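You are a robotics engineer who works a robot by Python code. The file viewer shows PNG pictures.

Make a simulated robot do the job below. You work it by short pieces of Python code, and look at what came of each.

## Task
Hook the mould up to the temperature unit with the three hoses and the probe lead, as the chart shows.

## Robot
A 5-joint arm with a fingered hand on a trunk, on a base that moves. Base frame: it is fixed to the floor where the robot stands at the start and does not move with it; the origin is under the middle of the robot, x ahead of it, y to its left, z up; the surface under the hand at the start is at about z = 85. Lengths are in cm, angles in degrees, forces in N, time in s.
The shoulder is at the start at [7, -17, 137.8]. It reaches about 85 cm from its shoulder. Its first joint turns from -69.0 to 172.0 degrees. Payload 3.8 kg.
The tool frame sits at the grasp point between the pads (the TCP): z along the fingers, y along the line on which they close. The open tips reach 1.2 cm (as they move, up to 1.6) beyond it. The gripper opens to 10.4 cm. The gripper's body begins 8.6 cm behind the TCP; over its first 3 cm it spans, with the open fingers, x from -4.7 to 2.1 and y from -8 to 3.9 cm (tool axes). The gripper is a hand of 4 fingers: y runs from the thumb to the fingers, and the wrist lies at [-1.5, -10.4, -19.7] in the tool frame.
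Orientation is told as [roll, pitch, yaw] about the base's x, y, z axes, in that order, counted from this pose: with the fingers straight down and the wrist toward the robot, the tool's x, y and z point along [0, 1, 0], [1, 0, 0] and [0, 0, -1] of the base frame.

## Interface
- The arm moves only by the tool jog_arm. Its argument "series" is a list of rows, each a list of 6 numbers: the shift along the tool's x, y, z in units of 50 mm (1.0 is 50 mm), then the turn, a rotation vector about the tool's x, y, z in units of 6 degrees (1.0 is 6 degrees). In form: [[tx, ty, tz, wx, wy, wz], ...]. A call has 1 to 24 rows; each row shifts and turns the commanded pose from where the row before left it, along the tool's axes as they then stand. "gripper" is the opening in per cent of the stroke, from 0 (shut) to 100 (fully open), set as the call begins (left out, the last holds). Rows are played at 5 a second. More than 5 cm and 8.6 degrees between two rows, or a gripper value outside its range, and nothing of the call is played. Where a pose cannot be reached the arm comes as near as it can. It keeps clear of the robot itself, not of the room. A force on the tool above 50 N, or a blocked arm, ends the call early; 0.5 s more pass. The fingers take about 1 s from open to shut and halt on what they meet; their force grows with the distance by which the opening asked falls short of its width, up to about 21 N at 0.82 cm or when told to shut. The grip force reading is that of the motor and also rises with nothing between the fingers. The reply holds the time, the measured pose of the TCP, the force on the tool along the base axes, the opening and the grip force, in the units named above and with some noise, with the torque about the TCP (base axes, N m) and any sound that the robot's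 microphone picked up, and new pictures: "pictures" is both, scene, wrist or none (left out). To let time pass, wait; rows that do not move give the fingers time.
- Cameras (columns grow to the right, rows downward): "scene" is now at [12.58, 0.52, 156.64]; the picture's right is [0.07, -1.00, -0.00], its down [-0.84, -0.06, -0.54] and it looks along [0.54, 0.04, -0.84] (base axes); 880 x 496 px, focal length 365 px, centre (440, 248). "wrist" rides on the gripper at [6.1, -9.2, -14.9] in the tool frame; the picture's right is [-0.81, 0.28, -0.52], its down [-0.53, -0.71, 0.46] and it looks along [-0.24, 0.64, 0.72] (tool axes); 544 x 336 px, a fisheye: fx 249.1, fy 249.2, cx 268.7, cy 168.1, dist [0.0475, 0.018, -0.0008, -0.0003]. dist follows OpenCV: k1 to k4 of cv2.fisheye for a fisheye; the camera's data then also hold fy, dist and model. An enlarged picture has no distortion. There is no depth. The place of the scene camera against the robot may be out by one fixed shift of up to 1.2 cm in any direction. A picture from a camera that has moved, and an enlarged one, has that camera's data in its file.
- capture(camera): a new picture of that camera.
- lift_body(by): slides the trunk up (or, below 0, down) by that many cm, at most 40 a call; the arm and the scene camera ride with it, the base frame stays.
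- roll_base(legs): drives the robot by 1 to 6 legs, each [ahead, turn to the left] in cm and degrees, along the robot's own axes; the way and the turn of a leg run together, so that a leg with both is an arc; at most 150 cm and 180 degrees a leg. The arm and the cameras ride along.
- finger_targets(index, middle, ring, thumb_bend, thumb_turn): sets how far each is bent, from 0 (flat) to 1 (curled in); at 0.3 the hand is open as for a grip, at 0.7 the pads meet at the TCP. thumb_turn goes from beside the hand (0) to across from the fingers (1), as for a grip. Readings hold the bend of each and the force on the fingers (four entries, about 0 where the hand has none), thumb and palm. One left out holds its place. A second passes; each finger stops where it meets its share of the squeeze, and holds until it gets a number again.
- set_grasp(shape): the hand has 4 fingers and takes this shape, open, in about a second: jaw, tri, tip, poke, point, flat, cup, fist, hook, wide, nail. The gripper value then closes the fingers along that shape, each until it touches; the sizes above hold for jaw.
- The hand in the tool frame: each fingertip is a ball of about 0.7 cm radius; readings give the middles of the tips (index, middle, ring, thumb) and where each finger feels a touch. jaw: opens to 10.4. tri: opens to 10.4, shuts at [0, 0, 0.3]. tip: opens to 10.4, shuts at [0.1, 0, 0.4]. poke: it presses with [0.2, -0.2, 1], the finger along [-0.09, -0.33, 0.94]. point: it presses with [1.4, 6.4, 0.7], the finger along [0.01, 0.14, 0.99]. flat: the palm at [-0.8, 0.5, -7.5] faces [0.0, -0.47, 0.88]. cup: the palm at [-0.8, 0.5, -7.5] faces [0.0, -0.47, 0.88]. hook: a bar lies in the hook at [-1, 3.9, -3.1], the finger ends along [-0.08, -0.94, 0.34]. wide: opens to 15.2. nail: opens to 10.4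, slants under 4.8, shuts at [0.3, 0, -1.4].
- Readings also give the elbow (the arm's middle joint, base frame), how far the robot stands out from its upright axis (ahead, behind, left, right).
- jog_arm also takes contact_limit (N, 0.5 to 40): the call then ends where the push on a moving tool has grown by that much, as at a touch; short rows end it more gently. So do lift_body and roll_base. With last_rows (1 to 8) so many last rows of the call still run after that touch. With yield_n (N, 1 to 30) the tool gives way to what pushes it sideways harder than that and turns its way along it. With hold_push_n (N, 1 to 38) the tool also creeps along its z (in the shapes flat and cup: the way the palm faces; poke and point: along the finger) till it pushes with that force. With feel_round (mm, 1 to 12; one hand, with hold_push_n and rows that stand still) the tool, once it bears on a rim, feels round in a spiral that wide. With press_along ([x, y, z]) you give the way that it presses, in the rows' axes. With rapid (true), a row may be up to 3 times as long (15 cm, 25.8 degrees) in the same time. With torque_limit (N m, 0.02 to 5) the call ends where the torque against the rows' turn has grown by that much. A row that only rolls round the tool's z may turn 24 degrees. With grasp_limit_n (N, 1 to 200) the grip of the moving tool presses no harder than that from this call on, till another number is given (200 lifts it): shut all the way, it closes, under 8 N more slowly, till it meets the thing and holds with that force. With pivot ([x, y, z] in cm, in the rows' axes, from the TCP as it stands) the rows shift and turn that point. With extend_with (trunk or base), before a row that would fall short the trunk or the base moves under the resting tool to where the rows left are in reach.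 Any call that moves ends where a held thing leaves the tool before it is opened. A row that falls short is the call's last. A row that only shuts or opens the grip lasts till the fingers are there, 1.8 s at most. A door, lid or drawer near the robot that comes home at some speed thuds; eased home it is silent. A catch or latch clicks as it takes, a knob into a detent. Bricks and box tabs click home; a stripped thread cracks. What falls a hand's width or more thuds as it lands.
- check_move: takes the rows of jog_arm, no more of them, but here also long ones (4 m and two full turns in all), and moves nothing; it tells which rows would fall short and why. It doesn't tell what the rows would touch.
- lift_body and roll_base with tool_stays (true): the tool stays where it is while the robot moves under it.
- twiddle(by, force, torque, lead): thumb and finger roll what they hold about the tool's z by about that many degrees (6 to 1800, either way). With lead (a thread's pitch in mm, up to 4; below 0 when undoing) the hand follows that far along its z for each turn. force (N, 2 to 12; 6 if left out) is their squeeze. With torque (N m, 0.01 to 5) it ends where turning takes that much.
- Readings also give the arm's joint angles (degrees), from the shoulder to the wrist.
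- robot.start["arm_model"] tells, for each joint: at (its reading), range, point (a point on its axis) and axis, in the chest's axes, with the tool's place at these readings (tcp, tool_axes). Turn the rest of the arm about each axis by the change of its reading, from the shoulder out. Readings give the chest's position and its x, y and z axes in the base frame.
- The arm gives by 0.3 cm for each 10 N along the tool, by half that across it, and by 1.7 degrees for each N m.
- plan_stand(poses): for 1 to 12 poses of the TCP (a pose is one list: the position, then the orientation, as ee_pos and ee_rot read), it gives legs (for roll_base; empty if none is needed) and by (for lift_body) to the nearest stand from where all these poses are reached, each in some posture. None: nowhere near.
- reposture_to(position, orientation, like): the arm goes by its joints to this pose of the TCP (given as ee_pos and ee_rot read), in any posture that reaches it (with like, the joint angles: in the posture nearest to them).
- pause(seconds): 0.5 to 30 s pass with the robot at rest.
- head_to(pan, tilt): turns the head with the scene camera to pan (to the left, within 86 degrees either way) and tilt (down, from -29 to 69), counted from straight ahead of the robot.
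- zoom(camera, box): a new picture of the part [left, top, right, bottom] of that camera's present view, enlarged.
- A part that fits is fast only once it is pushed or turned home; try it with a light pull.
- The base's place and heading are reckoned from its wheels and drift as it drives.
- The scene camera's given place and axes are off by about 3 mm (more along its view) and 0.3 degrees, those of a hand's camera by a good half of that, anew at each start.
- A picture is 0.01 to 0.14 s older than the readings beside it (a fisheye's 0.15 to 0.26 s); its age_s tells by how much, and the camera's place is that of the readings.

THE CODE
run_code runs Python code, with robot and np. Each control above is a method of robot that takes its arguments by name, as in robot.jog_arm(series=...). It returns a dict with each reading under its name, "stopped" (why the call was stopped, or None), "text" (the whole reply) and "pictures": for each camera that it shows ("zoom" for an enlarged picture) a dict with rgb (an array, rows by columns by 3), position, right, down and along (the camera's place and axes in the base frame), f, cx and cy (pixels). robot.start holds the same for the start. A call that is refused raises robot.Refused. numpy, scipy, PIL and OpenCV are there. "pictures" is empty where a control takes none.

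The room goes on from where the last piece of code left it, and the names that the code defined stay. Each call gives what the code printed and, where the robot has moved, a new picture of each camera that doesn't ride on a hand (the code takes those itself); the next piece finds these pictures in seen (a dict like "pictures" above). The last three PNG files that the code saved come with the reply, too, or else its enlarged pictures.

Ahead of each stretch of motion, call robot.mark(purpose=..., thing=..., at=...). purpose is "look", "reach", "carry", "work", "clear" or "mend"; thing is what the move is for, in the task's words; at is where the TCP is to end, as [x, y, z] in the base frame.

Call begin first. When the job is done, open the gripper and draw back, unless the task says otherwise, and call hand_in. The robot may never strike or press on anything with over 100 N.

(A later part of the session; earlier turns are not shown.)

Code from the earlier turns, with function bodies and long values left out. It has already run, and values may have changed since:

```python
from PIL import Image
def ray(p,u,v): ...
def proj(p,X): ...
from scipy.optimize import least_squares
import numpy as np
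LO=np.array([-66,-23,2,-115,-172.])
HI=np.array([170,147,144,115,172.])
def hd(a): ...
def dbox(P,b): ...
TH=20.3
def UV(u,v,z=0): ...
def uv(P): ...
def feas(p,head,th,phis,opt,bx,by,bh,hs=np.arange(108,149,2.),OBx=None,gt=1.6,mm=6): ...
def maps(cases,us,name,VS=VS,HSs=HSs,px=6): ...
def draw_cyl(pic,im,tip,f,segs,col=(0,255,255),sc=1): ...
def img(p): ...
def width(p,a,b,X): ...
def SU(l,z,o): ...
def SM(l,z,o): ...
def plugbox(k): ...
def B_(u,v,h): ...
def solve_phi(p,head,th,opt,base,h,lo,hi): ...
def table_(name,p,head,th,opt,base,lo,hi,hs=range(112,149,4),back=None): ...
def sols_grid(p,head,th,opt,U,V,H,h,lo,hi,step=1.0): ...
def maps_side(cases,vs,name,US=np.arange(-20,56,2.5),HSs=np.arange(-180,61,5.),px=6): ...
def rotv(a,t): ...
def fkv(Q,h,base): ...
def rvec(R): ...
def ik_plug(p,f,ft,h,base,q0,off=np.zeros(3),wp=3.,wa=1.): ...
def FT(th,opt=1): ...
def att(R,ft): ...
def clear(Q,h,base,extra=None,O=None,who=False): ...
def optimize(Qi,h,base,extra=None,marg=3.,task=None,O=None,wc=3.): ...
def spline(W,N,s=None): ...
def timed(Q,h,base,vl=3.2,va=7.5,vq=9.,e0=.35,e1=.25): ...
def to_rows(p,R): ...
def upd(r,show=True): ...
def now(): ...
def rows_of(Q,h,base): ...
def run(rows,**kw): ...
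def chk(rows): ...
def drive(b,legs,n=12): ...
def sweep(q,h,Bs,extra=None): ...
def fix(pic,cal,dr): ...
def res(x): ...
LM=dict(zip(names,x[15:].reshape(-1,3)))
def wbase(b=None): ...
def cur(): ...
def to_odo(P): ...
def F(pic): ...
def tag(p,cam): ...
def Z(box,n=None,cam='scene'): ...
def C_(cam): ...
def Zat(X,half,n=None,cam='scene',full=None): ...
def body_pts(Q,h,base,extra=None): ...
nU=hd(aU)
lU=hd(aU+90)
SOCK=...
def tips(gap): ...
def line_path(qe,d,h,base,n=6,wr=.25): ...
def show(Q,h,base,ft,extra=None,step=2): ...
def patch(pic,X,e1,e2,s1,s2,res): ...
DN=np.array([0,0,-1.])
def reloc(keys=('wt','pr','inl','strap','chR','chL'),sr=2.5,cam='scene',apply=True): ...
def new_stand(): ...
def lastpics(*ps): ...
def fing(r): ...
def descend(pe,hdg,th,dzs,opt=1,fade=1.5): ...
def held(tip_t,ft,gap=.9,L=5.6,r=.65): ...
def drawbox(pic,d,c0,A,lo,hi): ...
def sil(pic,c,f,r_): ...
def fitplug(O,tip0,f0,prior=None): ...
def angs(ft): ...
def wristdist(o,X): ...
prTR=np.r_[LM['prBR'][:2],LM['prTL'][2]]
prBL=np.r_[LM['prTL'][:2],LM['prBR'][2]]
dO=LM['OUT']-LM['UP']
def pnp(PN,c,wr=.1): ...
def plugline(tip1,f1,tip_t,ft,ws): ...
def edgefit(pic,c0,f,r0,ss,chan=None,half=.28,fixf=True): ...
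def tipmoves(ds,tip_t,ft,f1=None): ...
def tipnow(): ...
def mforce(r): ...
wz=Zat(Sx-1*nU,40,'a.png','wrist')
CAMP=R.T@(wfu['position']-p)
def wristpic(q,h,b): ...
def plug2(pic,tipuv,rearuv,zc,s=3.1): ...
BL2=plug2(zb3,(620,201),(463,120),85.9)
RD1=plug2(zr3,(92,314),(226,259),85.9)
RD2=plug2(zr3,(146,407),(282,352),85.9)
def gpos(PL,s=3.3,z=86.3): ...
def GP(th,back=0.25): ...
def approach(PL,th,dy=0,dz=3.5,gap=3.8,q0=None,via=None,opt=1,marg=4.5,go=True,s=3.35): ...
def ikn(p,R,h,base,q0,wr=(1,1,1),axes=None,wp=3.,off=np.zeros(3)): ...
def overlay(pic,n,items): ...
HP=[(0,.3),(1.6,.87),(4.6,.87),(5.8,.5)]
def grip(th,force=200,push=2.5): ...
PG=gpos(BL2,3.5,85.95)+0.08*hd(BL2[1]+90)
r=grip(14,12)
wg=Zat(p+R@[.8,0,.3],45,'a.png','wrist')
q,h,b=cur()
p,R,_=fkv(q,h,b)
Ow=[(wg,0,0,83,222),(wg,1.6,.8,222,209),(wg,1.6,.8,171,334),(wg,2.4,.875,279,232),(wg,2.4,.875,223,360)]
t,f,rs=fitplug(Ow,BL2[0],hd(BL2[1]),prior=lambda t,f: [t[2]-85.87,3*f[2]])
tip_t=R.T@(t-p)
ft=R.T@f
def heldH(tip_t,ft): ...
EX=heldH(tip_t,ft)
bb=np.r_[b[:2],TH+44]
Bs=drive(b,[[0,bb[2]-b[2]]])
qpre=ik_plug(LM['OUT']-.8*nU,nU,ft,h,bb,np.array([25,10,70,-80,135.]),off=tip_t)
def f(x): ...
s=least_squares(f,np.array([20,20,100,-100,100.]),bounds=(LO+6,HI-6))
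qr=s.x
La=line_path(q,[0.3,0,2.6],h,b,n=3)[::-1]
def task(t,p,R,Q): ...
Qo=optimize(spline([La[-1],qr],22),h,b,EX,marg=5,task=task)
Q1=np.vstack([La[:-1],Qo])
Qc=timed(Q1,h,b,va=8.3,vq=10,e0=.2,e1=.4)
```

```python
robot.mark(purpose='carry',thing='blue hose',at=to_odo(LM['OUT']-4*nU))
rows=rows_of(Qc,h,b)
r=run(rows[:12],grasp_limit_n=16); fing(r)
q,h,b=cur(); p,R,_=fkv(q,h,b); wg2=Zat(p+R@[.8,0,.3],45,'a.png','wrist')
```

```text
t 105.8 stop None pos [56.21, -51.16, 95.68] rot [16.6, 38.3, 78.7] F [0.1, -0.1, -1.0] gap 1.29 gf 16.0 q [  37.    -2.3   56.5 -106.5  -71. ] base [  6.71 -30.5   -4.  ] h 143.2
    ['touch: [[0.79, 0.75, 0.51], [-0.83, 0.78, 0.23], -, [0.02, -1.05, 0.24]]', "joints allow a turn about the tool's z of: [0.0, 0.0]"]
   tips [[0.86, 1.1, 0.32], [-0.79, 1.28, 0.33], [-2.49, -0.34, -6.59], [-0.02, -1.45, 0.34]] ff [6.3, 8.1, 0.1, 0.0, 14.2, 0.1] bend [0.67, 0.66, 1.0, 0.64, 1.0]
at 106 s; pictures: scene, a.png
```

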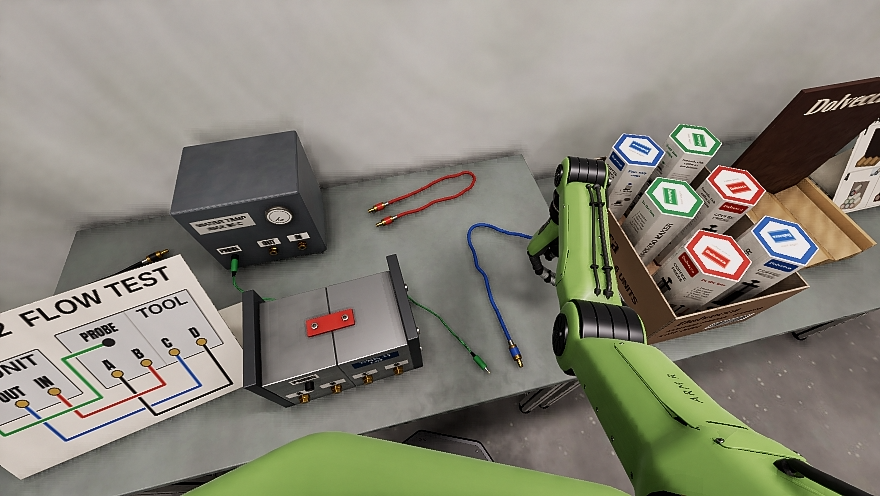

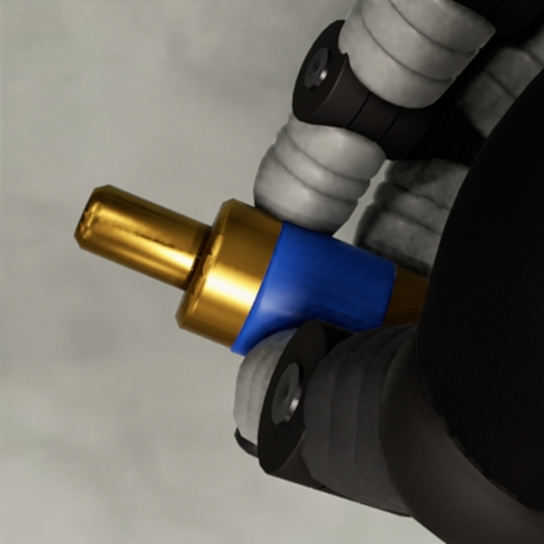

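```python
def f(x):
    p1,R1,_=fkv(x,h,bb); p0=fkv(x,h,b)[0]
    return np.r_[0.04*(x-qpre)*[1,1,1,1,.8],.4*(p1-[52.5,6,108]),3*np.maximum(4-sweep(x,h,Bs,EX),0),3*(R1@ft)[2]]
s=least_squares(f,qr,bounds=(LO+5,HI-5)); qr=s.x; print(qr,fkv(qr,h,b)[0],fkv(qr,h,bb)[0],att(fkv(qr,h,bb)[1],ft),sweep(qr,h,Bs,EX).min(),clear(qr,h,bb,EX,who=True))
def task(t,p,R,Q):
    w=np.exp(-((t-.5)/.3)**2)[:,None]; return (0.35*w*(p-[63,-44,105])).ravel()
Qo=optimize(spline([q,qr],20),h,b,EX,marg=5,task=task); Qc=timed(Qo,h,b,va=8,vq=10,e0=.35,e1=.4); show(Qc,h,b,ft,EX,3); print(len(Qc))
rows=rows_of(Qc,h,b); r=run(rows[:15]); fing(r)
```

```text
[  10.83   19.65  117.6  -107.29  104.54] [ 54.15 -62.88 107.56] [ 53.93   2.06 107.56] [58.7 11.9 20.5] 3.7932147502263014 {'plateR': (3.8, (25,)), 'unit': (3.8, (11,)), 'gauge': (4.5, (17,))}
0 [  37.   -2.   56. -106.  -71.] [ 55.6 -51.   95.7] [167.8   2.   38.4] 8.6
3 [  37.   -4.   64. -105.  -54.] [ 58.3 -48.6  98.8] [151.4  -5.8  37.1] 11.9
6 [  37.   -5.   72. -103.  -32.] [ 61.2 -45.8 102.3] [128.5 -11.8  30.1] 15.5
9 [  35.   -6.   80. -100.  -10.] [ 62.8 -44.1 104.4] [104.5 -10.7  22.2] 17.7
12 [ 31.  -5.  87. -98.  13.] [ 63.3 -43.5 105.1] [81.4 -4.5 18.2] 17.2
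15 [ 27.  -4.  93. -97.  36.] [ 63.  -44.1 105.2] [58.9  3.2 18.8] 16.2
18 [ 22.  -0. 101. -98.  59.] [ 61.6 -47.2 105.5] [35.7  8.5 22.2] 14.4
21 [  16.    8.  110. -102.   83.] [ 58.5 -54.2 106.2] [11.9 10.1 23.5] 10.0
24 [  12.   18.  117. -107.  101.] [ 54.9 -61.5 107.3] [-6.1 11.4 21.1] 6.3
25 [  11.   20.  118. -107.  105.] [ 54.2 -62.9 107.6] [-9.3 11.9 20.5] 5.9
{'carton': (5.9, (25, 11))}
26
t 109.5 stop None pos [63.49, -44.28, 105.22] rot [17.4, 18.9, -30.5] F [0.3, 0.2, -0.6] gap 1.23 gf 15.8 q [ 26.8  -3.9  93.4 -96.8  35.8] base [  6.74 -30.37  -4.  ] h 143.14
    ['touch: [[0.83, 0.83, 0.49], [-0.87, 0.82, 0.4], -, [-0.01, -0.86, 0.33]]', "joints allow a turn about the tool's z of: [0.0, 0.0]"]
   tips [[0.73, 1.23, 0.4], [-0.79, 1.28, 0.33], [-2.49, -0.34, -6.59], [0.14, -1.38, 0.29]] ff [6.8, 8.3, 0.1, 0.1, 14.8, 0.0] bend [0.66, 0.66, 1.0, 0.64, 1.0]
at 110 s; pictures: scene
```

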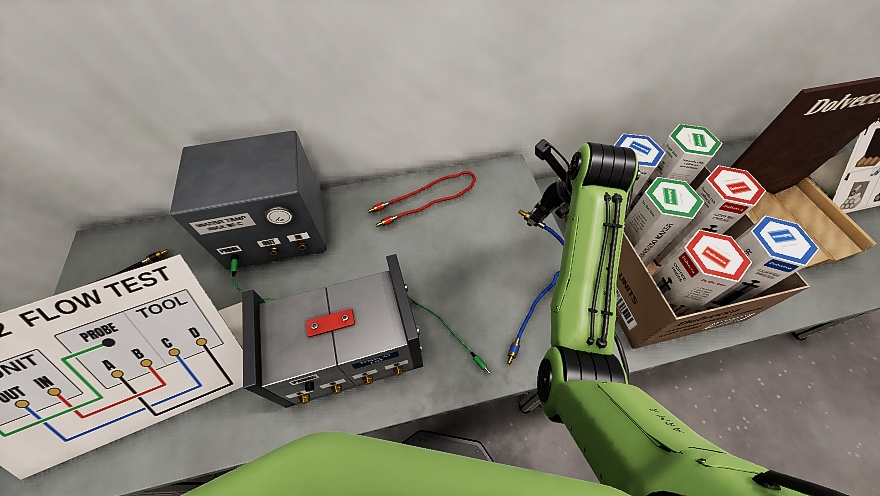

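```python
q,h,b=cur(); Bs=drive(b,[[0,bb[2]-b[2]+2]])
def f(x):
    p1,R1,_=fkv(x,h,bb)
    return np.r_[0.04*(x-qpre)[:4],.03*(x[4]-65),.4*(p1-[51.5,7.5,104]),4*np.maximum(3.5-sweep(x,h,Bs,EX),0),3*(R1@ft)[2]]
s=least_squares(f,qr,bounds=(LO+5,HI-5)); qr=s.x; print(qr,fkv(qr,h,b)[0],fkv(qr,h,bb)[0],att(fkv(qr,h,bb)[1],ft),sweep(qr,h,Bs,EX).round(1),clear(qr,h,bb,EX,who=True))
Qo=optimize(spline([qr,qpre],14),h,bb,EX,marg=2.5); show(Qo,h,bb,ft,EX,2)
```

```text
[  11.13   19.46  116.09 -105.12   99.68] [ 54.76 -62.69 107.05] [ 54.09   2.62 107.05] [63.5 11.3 18.8] [ 5.5  8.2 11.8 16.  20.1 18.1 14.1 10.8  8.5  8.2  5.2  3.5  3.3] {'plateR': (3.7, (25,)), 'unit': (3.1, (11,)), 'gauge': (3.9, (14,))}
0 [  11.   19.  116. -105.  100.] [ 54.1   2.6 107. ] [63.5 11.3 18.8] 3.1
2 [  12.   17.  110. -104.  105.] [ 53.9   3.8 104.4] [56.8  9.4 23.4] 3.0
4 [  14.   15.  104. -102.  111.] [ 53.6   5.  101.7] [50.2  7.3 27.2] 2.6
6 [  15.   13.   97. -100.  117.] [53.3  6.2 99.1] [43.7  5.1 30.3] 2.6
8 [ 17.  11.  90. -97. 123.] [53.1  7.3 96.6] [37.1  3.  32.8] 2.8
10 [ 19.   9.  84. -93. 130.] [53.   8.5 94.3] [30.4  1.4 35. ] 3.1
12 [ 20.   8.  77. -89. 137.] [53.1  9.7 92.1] [23.4  0.3 37. ] 2.4
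13 [ 21.   8.  73. -86. 141.] [53.3 10.2 91. ] [19.8  0.  38.1] 2.0
{'table': (4.0, (13, 15)), 'mould': (4.7, (7, 25)), 'strap': (5.5, (13, 24)), 'plateL': (4.1, (13, 2)), 'plateR': (2.6, (5, 25)), 'unit': (2.0, (13, 17)), 'gauge': (2.5, (5, 11)), 'chart': (6.0, (13, 0))}
at 110 s; pictures: none, as the robot has not moved
```

```python
print(sweep(q,h,drive(b,[[0,32]]),EX).round(1))
upd(robot.head_to(pan=-25,tilt=56))
r=upd(robot.roll_base(legs=[[0,28]])); fing(r)
q,h,b=cur(); Qo=optimize(spline([q,qr],12),h,b,EX,marg=4); Qc=timed(Qo,h,b,va=8,vq=10); show(Qc,h,b,ft,EX,3)
```

```text
[16.2 18.4 17.3 16.1 15.  13.8 12.7 11.6 10.1  9.1  8.5  7.8  7.1]
t 111.0 stop None pos [63.49, -44.3, 105.24] rot [17.4, 18.6, -30.7] F [-0.6, -0.2, -0.2] gap 1.31 gf 15.8 q [ 26.7  -3.9  93.5 -96.7  35.9] base [  6.72 -30.38  -4.  ] h 143.14
    ['touch: [[0.78, 0.81, 0.53], [-0.88, 0.84, 0.33], -, [0.0, -0.88, 0.3]]']
t 113.1 stop None pos [63.21, -15.02, 105.26] rot [17.4, 18.7, -1.9] F [0.0, 0.4, -0.9] gap 1.12 gf 16.4 q [ 26.7  -3.9  93.5 -96.7  35.9] base [  6.73 -30.36  24.8 ] h 143.14
    ['touch: [[0.79, 0.69, 0.48], [-0.91, 0.83, 0.31], -, [-0.02, -0.86, 0.35]]']
   tips [[0.73, 1.23, 0.4], [-0.84, 1.25, 0.35], [-2.49, -0.34, -6.59], [-0.01, -1.46, 0.38]] ff [6.3, 8.0, 0.0, 0.0, 14.2, 0.0] bend [0.66, 0.66, 1.0, 0.65, 1.0]
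0 [ 27.  -4.  94. -97.  36.] [ 62.4 -14.8 105.2] [87.7  3.2 18.8] 8.0
3 [  23.    1.  100. -100.   51.] [ 63.2 -19.8 105.3] [71.2  4.  19.8] 8.8
6 [  18.    9.  108. -103.   73.] [ 63.9 -26.8 105.9] [49.2  6.1 19.7] 12.3
9 [  13.   17.  114. -105.   93.] [ 64.2 -33.1 106.7] [30.5  9.7 19. ] 16.8
11 [  11.   19.  116. -105.  100.] [ 64.3 -35.2 107. ] [24.3 11.3 18.8] 18.4
{}
at 113 s; pictures: scene
```

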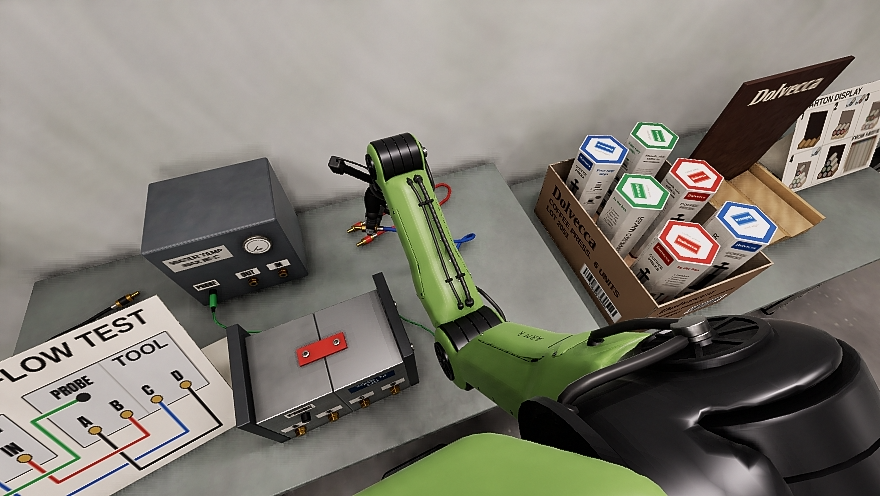

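```python
r=run(rows_of(Qc,h,b)); q,h,b=cur()
sm=C_('scene'); img(sm).save('a.png')
turn=(TH+44-b[2]+0.5)/1.028; print(turn,sweep(q,h,drive(b,[[0,turn*1.03]]),EX).round(1))
r=upd(robot.roll_base(legs=[[0,float(turn-.7)]])); fing(r)
new_stand(); reloc(); q,h,b=cur(); print(b,uv(b),b[2]-TH,clear(q,h,b,EX,who=True))
```

```text
t 116.0 stop None pos [64.91, -35.62, 106.97] rot [25.9, 18.4, -62.6] F [0.0, 0.2, -0.2] gap 1.11 gf 15.9 q [  11.    19.5  115.9 -104.8   99.7] base [  6.71 -30.41  24.8 ] h 143.14
    ['touch: [[0.8, 0.63, 0.48], [-0.89, 0.8, 0.29], -, [-0.05, -0.91, 0.43]]', "joints allow a turn about the tool's z of: [10.0, -10.0]"]
38.65901642100851 [18.4 16.  13.8 11.9 10.2  8.8  8.2  8.1  8.   5.1  3.5  3.3  3.1]
t 118.4 stop None pos [55.55, 1.56, 107.04] rot [25.9, 18.4, -24.2] F [-0.5, 0.2, -1.8] gap 1.14 gf 16.2 q [  11.1   19.4  115.9 -105.    99.6] base [  6.74 -30.36  63.04] h 143.14
    ['touch: [[0.76, 0.72, 0.54], [-0.87, 0.78, 0.31], -, [-0.07, -0.91, 0.34]]']
   tips [[0.8, 1.14, 0.39], [-0.84, 1.25, 0.35], [-2.49, -0.34, -6.59], [-0.04, -1.45, 0.37]] ff [6.7, 7.7, 0.1, 0.1, 14.3, 0.0] bend [0.67, 0.66, 1.0, 0.65, 1.0]
   wt 0.84 -1.34 0.14;   pr 0.91 -1.38 0.26;   inl 0.96 -1.22 -0.14;   strap 0.67 -0.74 -0.26;   chR 0.95 -1.06 0.1;   chL 0.92 -1.5 0.58;
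 drift [-1.13 -0.2  -0.89] res 0.04 6
[  5.61 -30.56  62.15] [ -5.34 -30.61] 41.84894395004277 {'plateR': (4.2, (25,)), 'unit': (3.7, (11,)), 'gauge': (3.8, (17,))}
at 118 s; pictures: scene, a.png
```

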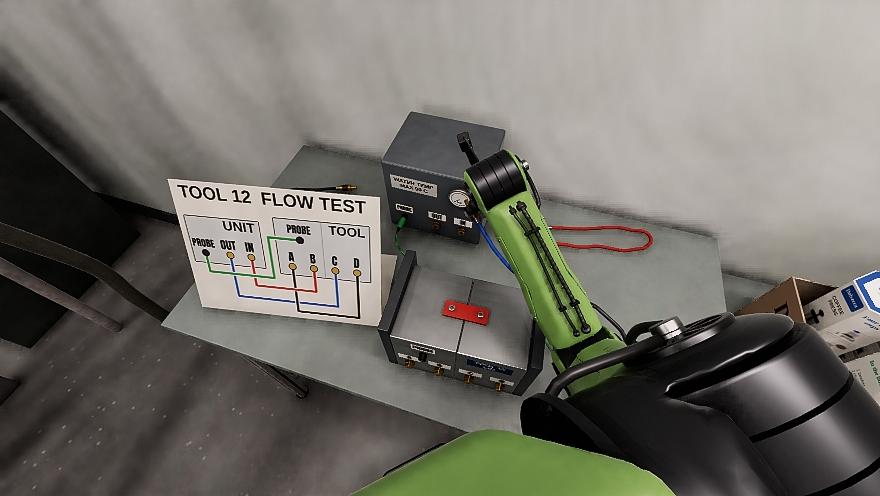

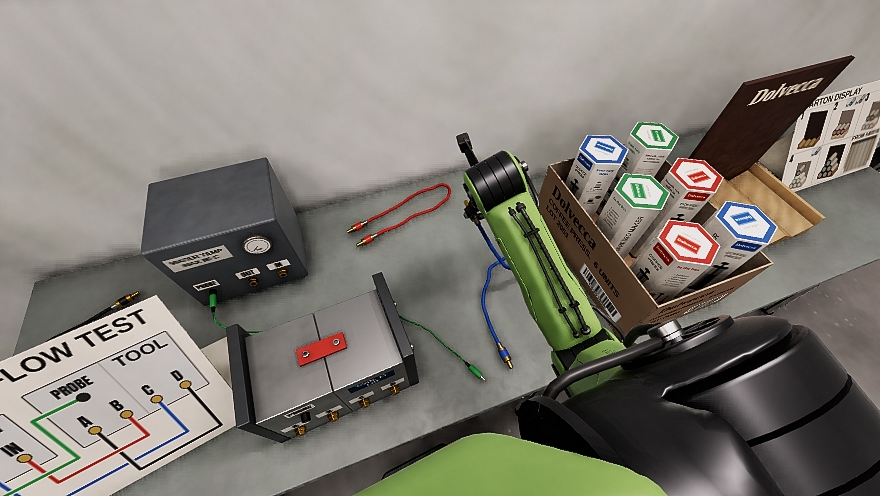

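```python
dW=np.array([.06,.15,.15])
qpre=ik_plug(LM['OUT']+dW-.8*nU,nU,ft,h,b,qpre,off=tip_t)
Qo=optimize(spline([q,qpre],14),h,b,EX,marg=2.6); Qc=timed(Qo,h,b,vl=2.2,va=6,e1=.15); print(len(Qc),clear(Qc,h,b,EX,who=True))
r=run(rows_of(Qc,h,b)+[[0]*6]*3); fing(r)
def look(k_,segs=HP,half=48):
    global wz,zs
    q,h,b=cur(); p,R,_=fkv(q,h,b); S_,a_=SOCK[k_]; n_=hd(a_)
    wz=Zat(S_-1.4*n_,half,None,'wrist'); overlay(wz,'a.png',[(p+R@tip_t,R@ft,segs,'cyan'),(S_,n_,[(0,.5),(2,.03),(4,.03)],'red')])
    zs=Zat(S_-2*n_,20,'b.png'); t=p+R@tip_t-S_; print('model tip-socket',t@n_,t@hd(a_+90),t[2],att(R,ft))
look('OUT')
```

```text
13 {'table': (4.1, (12, 12)), 'mould': (4.8, (6, 25)), 'strap': (5.7, (12, 24)), 'plateL': (4.3, (12, 2)), 'plateR': (2.7, (5, 25)), 'unit': (1.9, (12, 17)), 'gauge': (2.7, (5, 17))}
t 121.4 stop None pos [53.85, 11.41, 91.3] rot [13.9, 39.9, -69.7] F [0.2, -0.4, 0.4] gap 1.14 gf 16.6 q [ 22.9   6.2  71.3 -84.5 139.5] base [  6.74 -30.36  63.02] h 143.14
    ['mean force: [-0.06, -0.06, -0.68]', 'touch: [[0.74, 0.65, 0.46], [-0.86, 0.77, 0.29], -, [0.05, -0.94, 0.36]]', "joints allow a turn about the tool's z of: [0.0, 0.0]"]
   tips [[0.78, 1.2, 0.44], [-0.84, 1.25, 0.35], [-2.49, -0.34, -6.59], [0.0, -1.41, 0.24]] ff [6.8, 7.2, 0.1, 0.0, 13.7, 0.0] bend [0.67, 0.66, 1.0, 0.65, 1.0]
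model tip-socket -0.5643318790077652 0.1512723893030772 0.19808675915702167 [19.8  0.1 39.9]
at 121 s; pictures: scene, a.png, b.png
```

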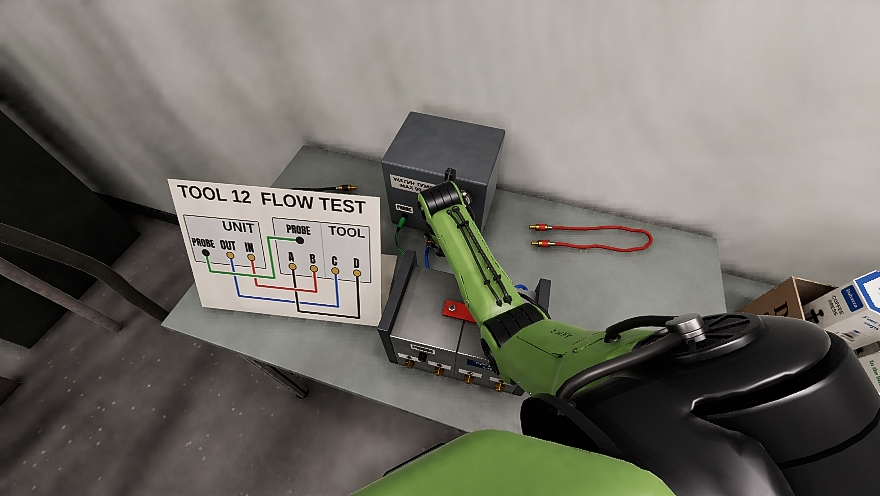

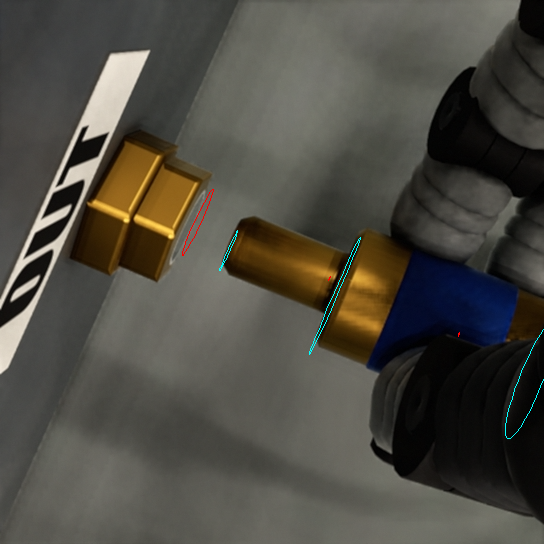

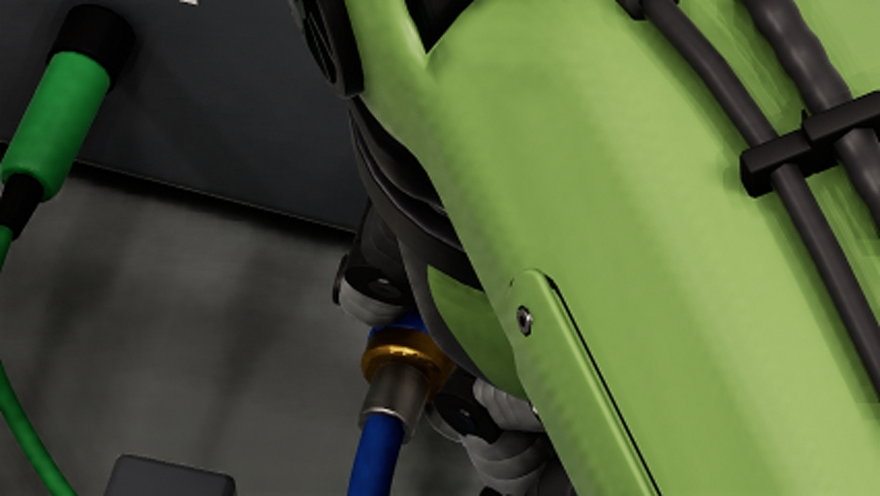

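```python
np.set_printoptions(precision=3)
q,h,b=cur(); p,R,_=fkv(q,h,b); t=p+R@tip_t; f=R@ft
print('ferrule in scene',proj(F(zs),t-5.75*f),(382,424),'green front',proj(F(zs),LM['UP']-3.2*nU),(28,180),zs['f']/np.linalg.norm(t-zs['position']))
wl=Zat(LM['OUT']+[0,0,1.5],70,'a.png','wrist')
ep,n2=edgefit(wz,t,f,.875,[1.8,2.0,2.2]); print(ep); ep2,_=edgefit(wz,t,f,.42,[.5,.8,1.1],half=.2); print(ep2)
```

```text
ferrule in scene [[368.392 418.91 ]] (382, 424) green front [[ 20.422 194.488]] (28, 180) 50.908075427837545
[[ 1.8   -0.158  0.872 18.865]
 [ 2.    -0.15   0.861 18.865]
 [ 2.2   -0.126  0.835 18.865]]
[[ 0.5   -0.137  0.429 18.865]
 [ 0.8   -0.157  0.44  18.865]
 [ 1.1   -0.164  0.44  18.865]]
at 121 s; pictures: a.png
```

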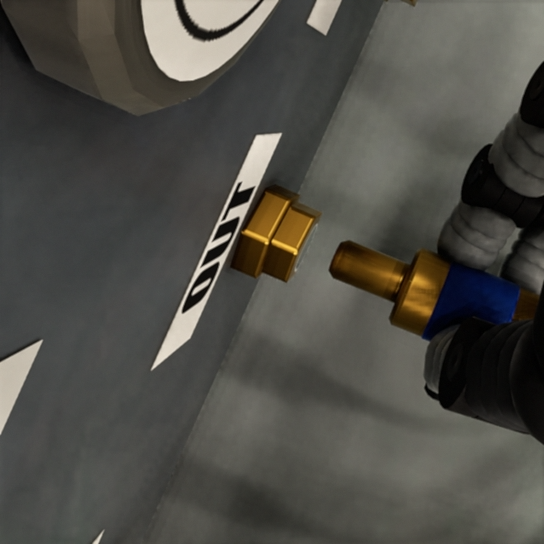

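```python
dI=LM['IN']-LM['UP']
PN=[(wl,LM['prTL']+dO,151,370),(wl,LM['prBR']+dO,282,133),(wl,prTR+dO,257,135),(wl,prBL+dO,190,338),(wl,prBL+dI,326,35),(wl,LM['prTL']+dI,307,22),(wl,LM['prBR'],104,530),(wl,LM['wtBR'],42,339),(wz,LM['OUT'],188,227)]
x,rs=pnp(PN,LM['OUT'],wr=.3); print(x,rs.round(2)); Sx=LM['OUT']+x[:3]
def rel(tipuv,sockuv,Sx,n_):
    q,h,b=cur(); p,R,_=fkv(q,h,b); P=F(wz); l_=np.cross([0,0,1],n_)
    o,d=ray(P,*sockuv); Sv=o+d*np.dot(Sx-o,d)
    o,d=ray(P,*tipuv); tv=o+d*np.linalg.norm(tip_t-CAMP); e=tv-Sv; print('tip-socket: along %.2f left %.2f up %.2f'%(e@n_,e@l_,e[2]),'view',d@l_,d[2]); return e
e=rel((233,247),(188,227),Sx,nU); print(CAMP,R.T@(F(wz)['position']-p))
```

```text
[ 0.064  0.125  0.134  0.105  0.019 -0.022] [ 0.01  0.02 -0.03  0.01 -0.07  0.01  0.06 -0.04  0.03 -0.01  0.01 -0.01  0.01 -0.01 -0.02  0.03 -0.02  0.    0.03  0.01 -0.01]
tip-socket: along -0.69 left -0.04 up 0.25 view 0.20180845581487172 -0.9778314967054909
[  6.153  -9.207 -14.831] [  6.142  -9.201 -15.064]
at 121 s; pictures: none, as the robot has not moved
```

```python
def push(n_,c,ss,lim,**kw):
    t0=tipnow(); l_=np.cross([0,0,1],n_)
    r=run(tipmoves([np.array(c)*min(1,(i+1)/2)+s*n_ for i,s in enumerate(ss)],tip_t,ft),contact_limit=lim,**kw); d=tipnow()-t0; F_=mforce(r)
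    print('moved %.2f %.2f %.2f'%(d@n_,d@l_,d[2]),'F along/left/up %.1f %.1f %.1f'%(F_@n_,F_@l_,F_[2]),r['finger forces']); return r
robot.mark(purpose='work',thing='blue hose',at=to_odo(LM['OUT']-1.8*nU))
r=push(nU,0.02*lU+[0,0,-.08],[.15,.33,.5,.65,.8,.95,1.1,1.25,1.4,1.55,1.7,1.85],7,grasp_limit_n=200)
wz=Zat(LM['OUT']-1.4*nU,48,'a.png','wrist')
```

```text
t 123.8 stop stopped in row 9: the force on the tool changed by as much as was asked; the commanded pose now lies on the row's line, as far along as the tool got pos [54.64, 11.48, 91.22] rot [13.5, 39.0, -70.0] F [-2.4, -1.1, -1.0] gap 1.01 gf 21.0 q [ 24.7   6.6  68.2 -84.1 139. ] base [  6.59  -30.42   63.012] h 143.24
    ['touch: [[0.67, 0.62, 0.49], [-0.98, 0.86, 0.49], -, [-0.23, -0.9, 0.4]]', "joints allow a turn about the tool's z of: [0.0, 0.0]", "stopped in row 9: the force on the tool changed by as much as was asked; the commanded pose now lies on the row's line, as far along as the tool got"]
moved 0.63 -0.08 -0.14 F along/left/up -2.6 -0.2 -1.0 [8.1, 10.8, 0.1, 0.0, 18.5, 0.1]
at 124 s; pictures: scene, a.png
```

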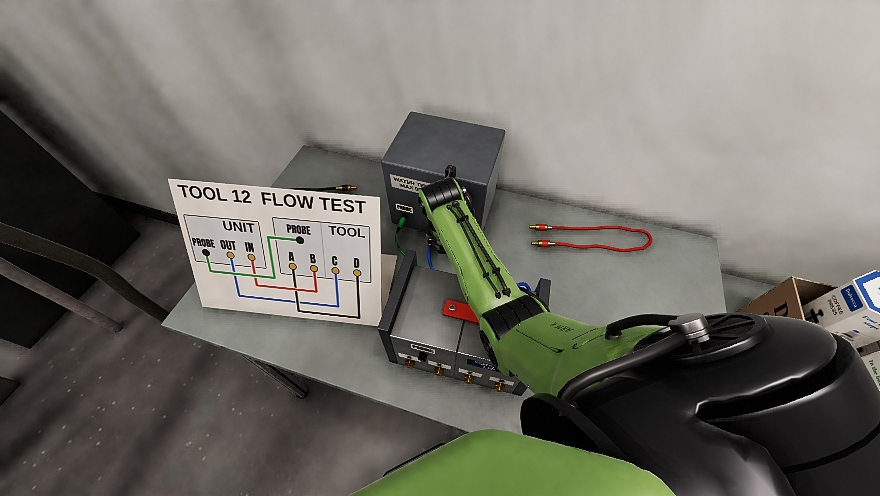

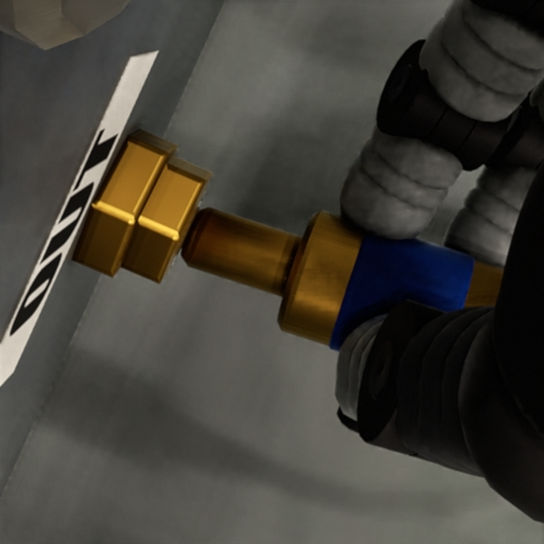

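```python
wz=Zat(LM['OUT']-1.6*nU,38,None,'wrist'); img(wz).resize((1088,1088),Image.BICUBIC).save('a.png')
zs2=Zat(LM['OUT']-4*nU,14,'b.png')
img(wl).crop((220,150,544,400)).resize((1296,1000),Image.BICUBIC).save('c.png')
```

```text
at 124 s; pictures: a.png, b.png, c.png
```

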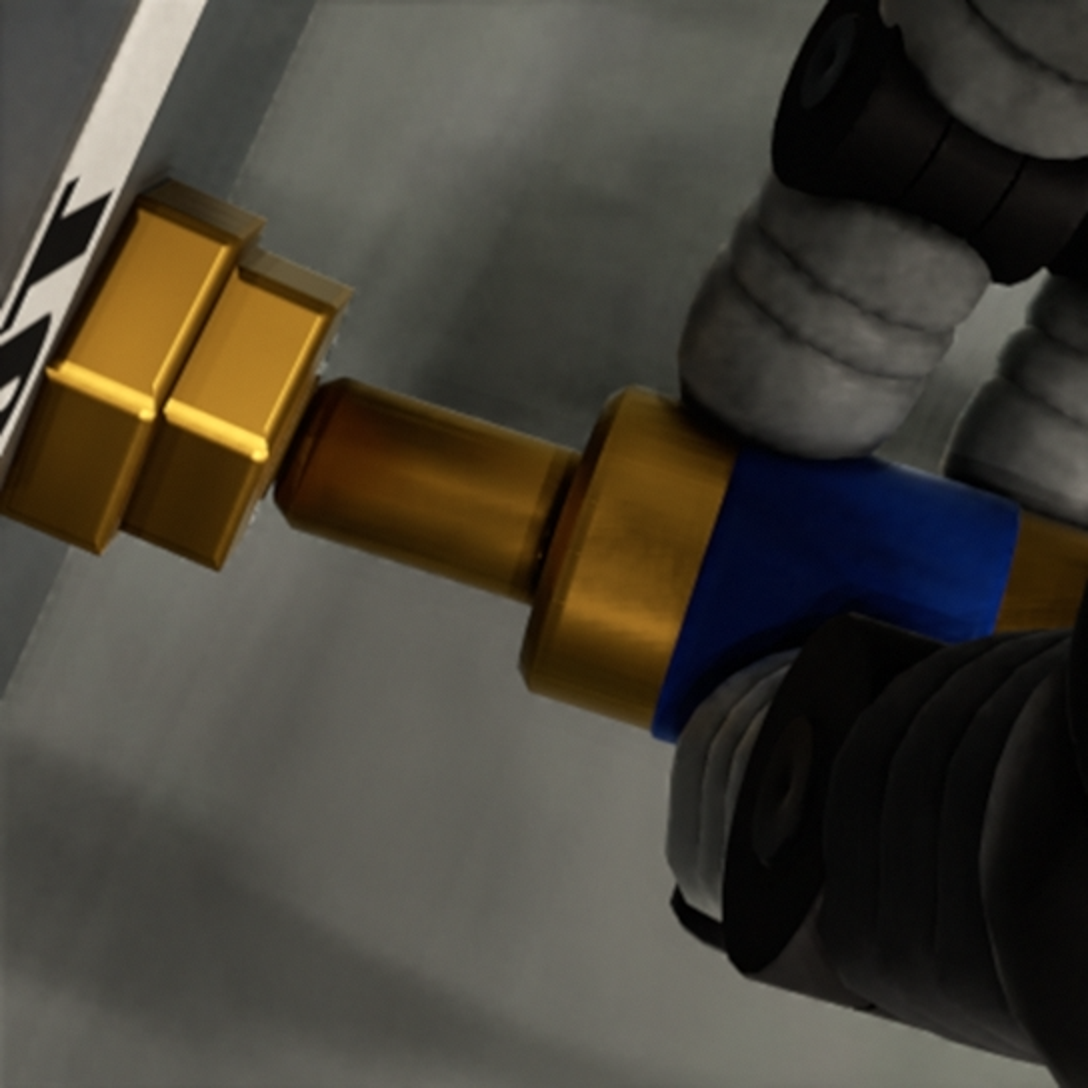

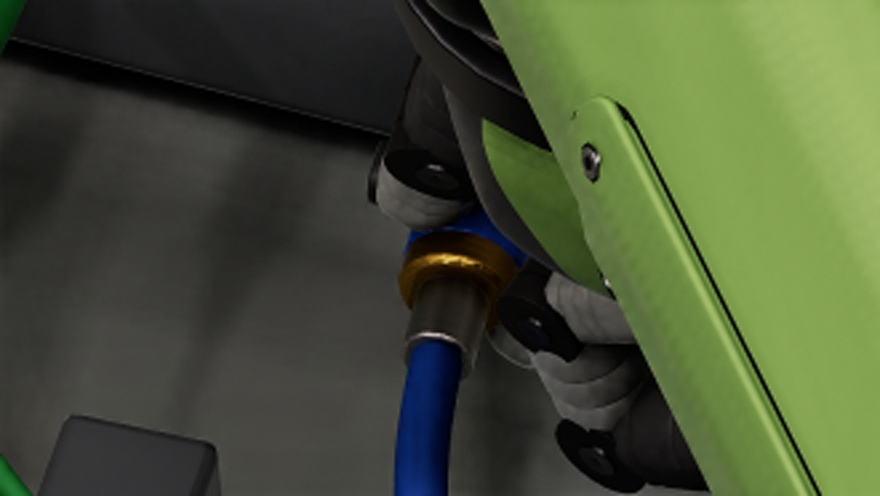

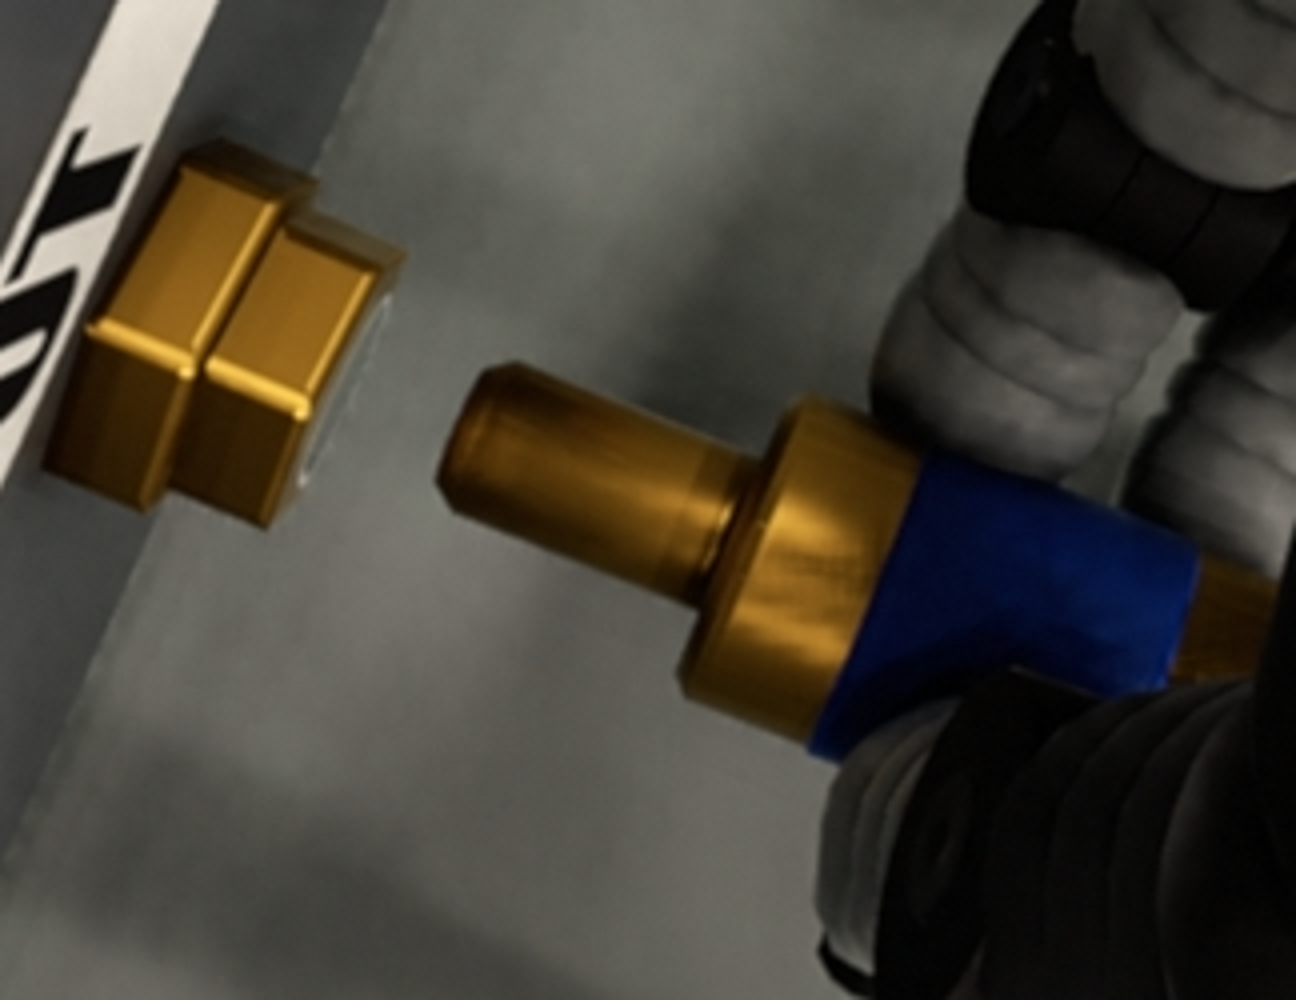

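```python
q,h,b=cur(); p,R,_=fkv(q,h,b); P=F(wz)
def inhand(O,ang,band,sdepth=None):
    """fit the plug in the hand; ang is the angle (deg) by which its front is seen at the band's front edge"""
    q,h,b=cur(); p,R,_=fkv(q,h,b); cam=F(O[0][0])['position']; g0=p+R@(tip_t-3.3*ft); D0=np.linalg.norm(g0-cam) if sdepth is None else sdepth
    def pr(t,f):
        v=t-band*f-cam; v/=np.linalg.norm(v); return [np.linalg.norm(t-3.3*f-cam)-D0,3*(v@f+np.sin(np.radians(ang)))]
    t,f,rs=fitplug(O,p+R@tip_t,R@ft,prior=pr); print('in hand',R.T@(t-p),angs(R.T@f),'world',np.degrees([np.arctan2(f[1],f[0]),np.arcsin(f[2])]),np.abs(rs).max()); return R.T@(t-p),R.T@f
tip_t,ft=inhand([(wz,0,0,301/2,440/2),(wz,1.72,.875,640/2,385/2),(wz,1.72,.875,528/2,690/2),(wz,2.4,.875,740/2,450/2),(wz,2.4,.875,652/2,735/2)],1.1,2.4)
t0=tipnow(); ds=[np.array([0,0,z])+s*nU for z,s in [(.06,-.05),(.12,-.08),(.18,-.08),(.24,-.04),(.27,.04),(.27,.14),(.27,.26),(.27,.38),(.27,.5),(.27,.62),(.27,.75),(.27,.9)]]
r=run(tipmoves(ds,tip_t,ft,f1=nU),contact_limit=5); d=tipnow()-t0; F_=mforce(r); print('moved',d@nU,d@lU,d[2],'F',F_@nU,F_@lU,F_[2])
wz=Zat(LM['OUT']-1.6*nU,38,'a.png','wrist')
```

```text
in hand [ 3.013 -0.325  1.546] [18.7 -1.5] world [23.643 -3.127] 0.08750747934257867
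t 125.6 stop stopped in row 7: the held thing left the tool; the commanded pose is now the measured one pos [54.59, 11.88, 91.24] rot [17.7, 43.3, -71.2] F [-0.3, -0.4, -0.7] gap 0.0 gf 10.0 q [ 21.6   6.4  72.  -80.  144.1] base [  6.71  -30.48   63.017] h 143.3
    ["joints allow a turn about the tool's z of: [0.0, 0.0]", 'stopped in row 7: the held thing left the tool; the commanded pose is now the measured one']
moved 0.27200987157814543 -0.07821856684086477 0.4692703016535944 F -0.417519491778242 -0.2750953907015502 -0.7
at 126 s; pictures: scene, a.png
```

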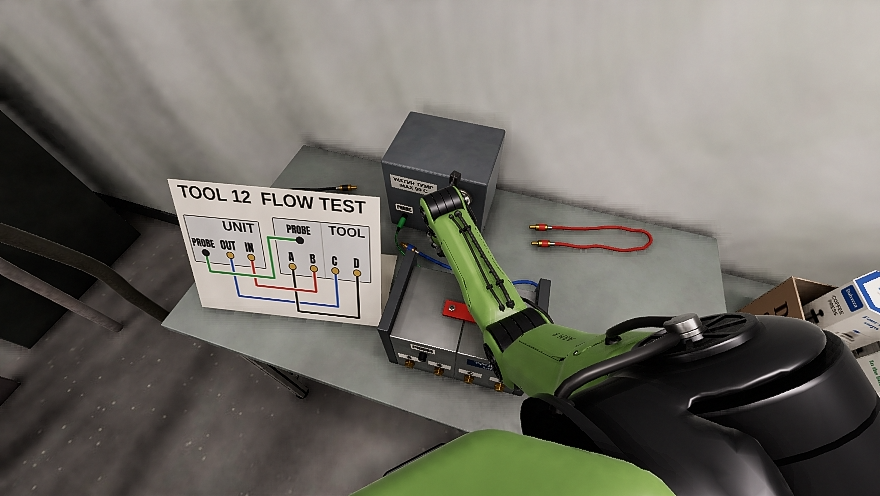

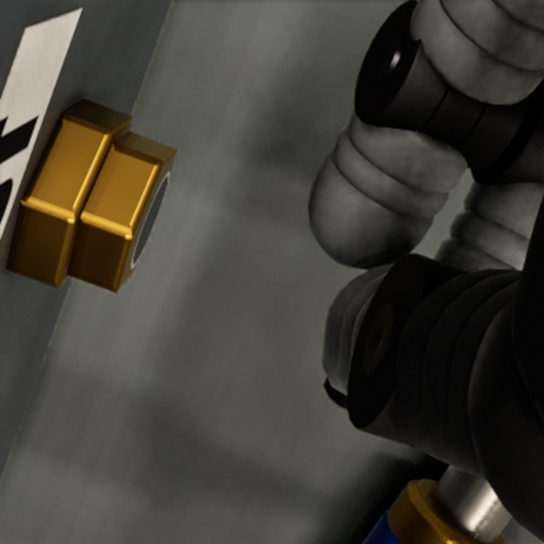

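```python
zs=Z([380,205,470,280],'a.png')
wfull=C_('wrist'); img(wfull).resize((1088,672)).save('b.png')
zs3=Z([440,235,600,345],'c.png')
```

```text
at 126 s; pictures: a.png, b.png, c.png
```

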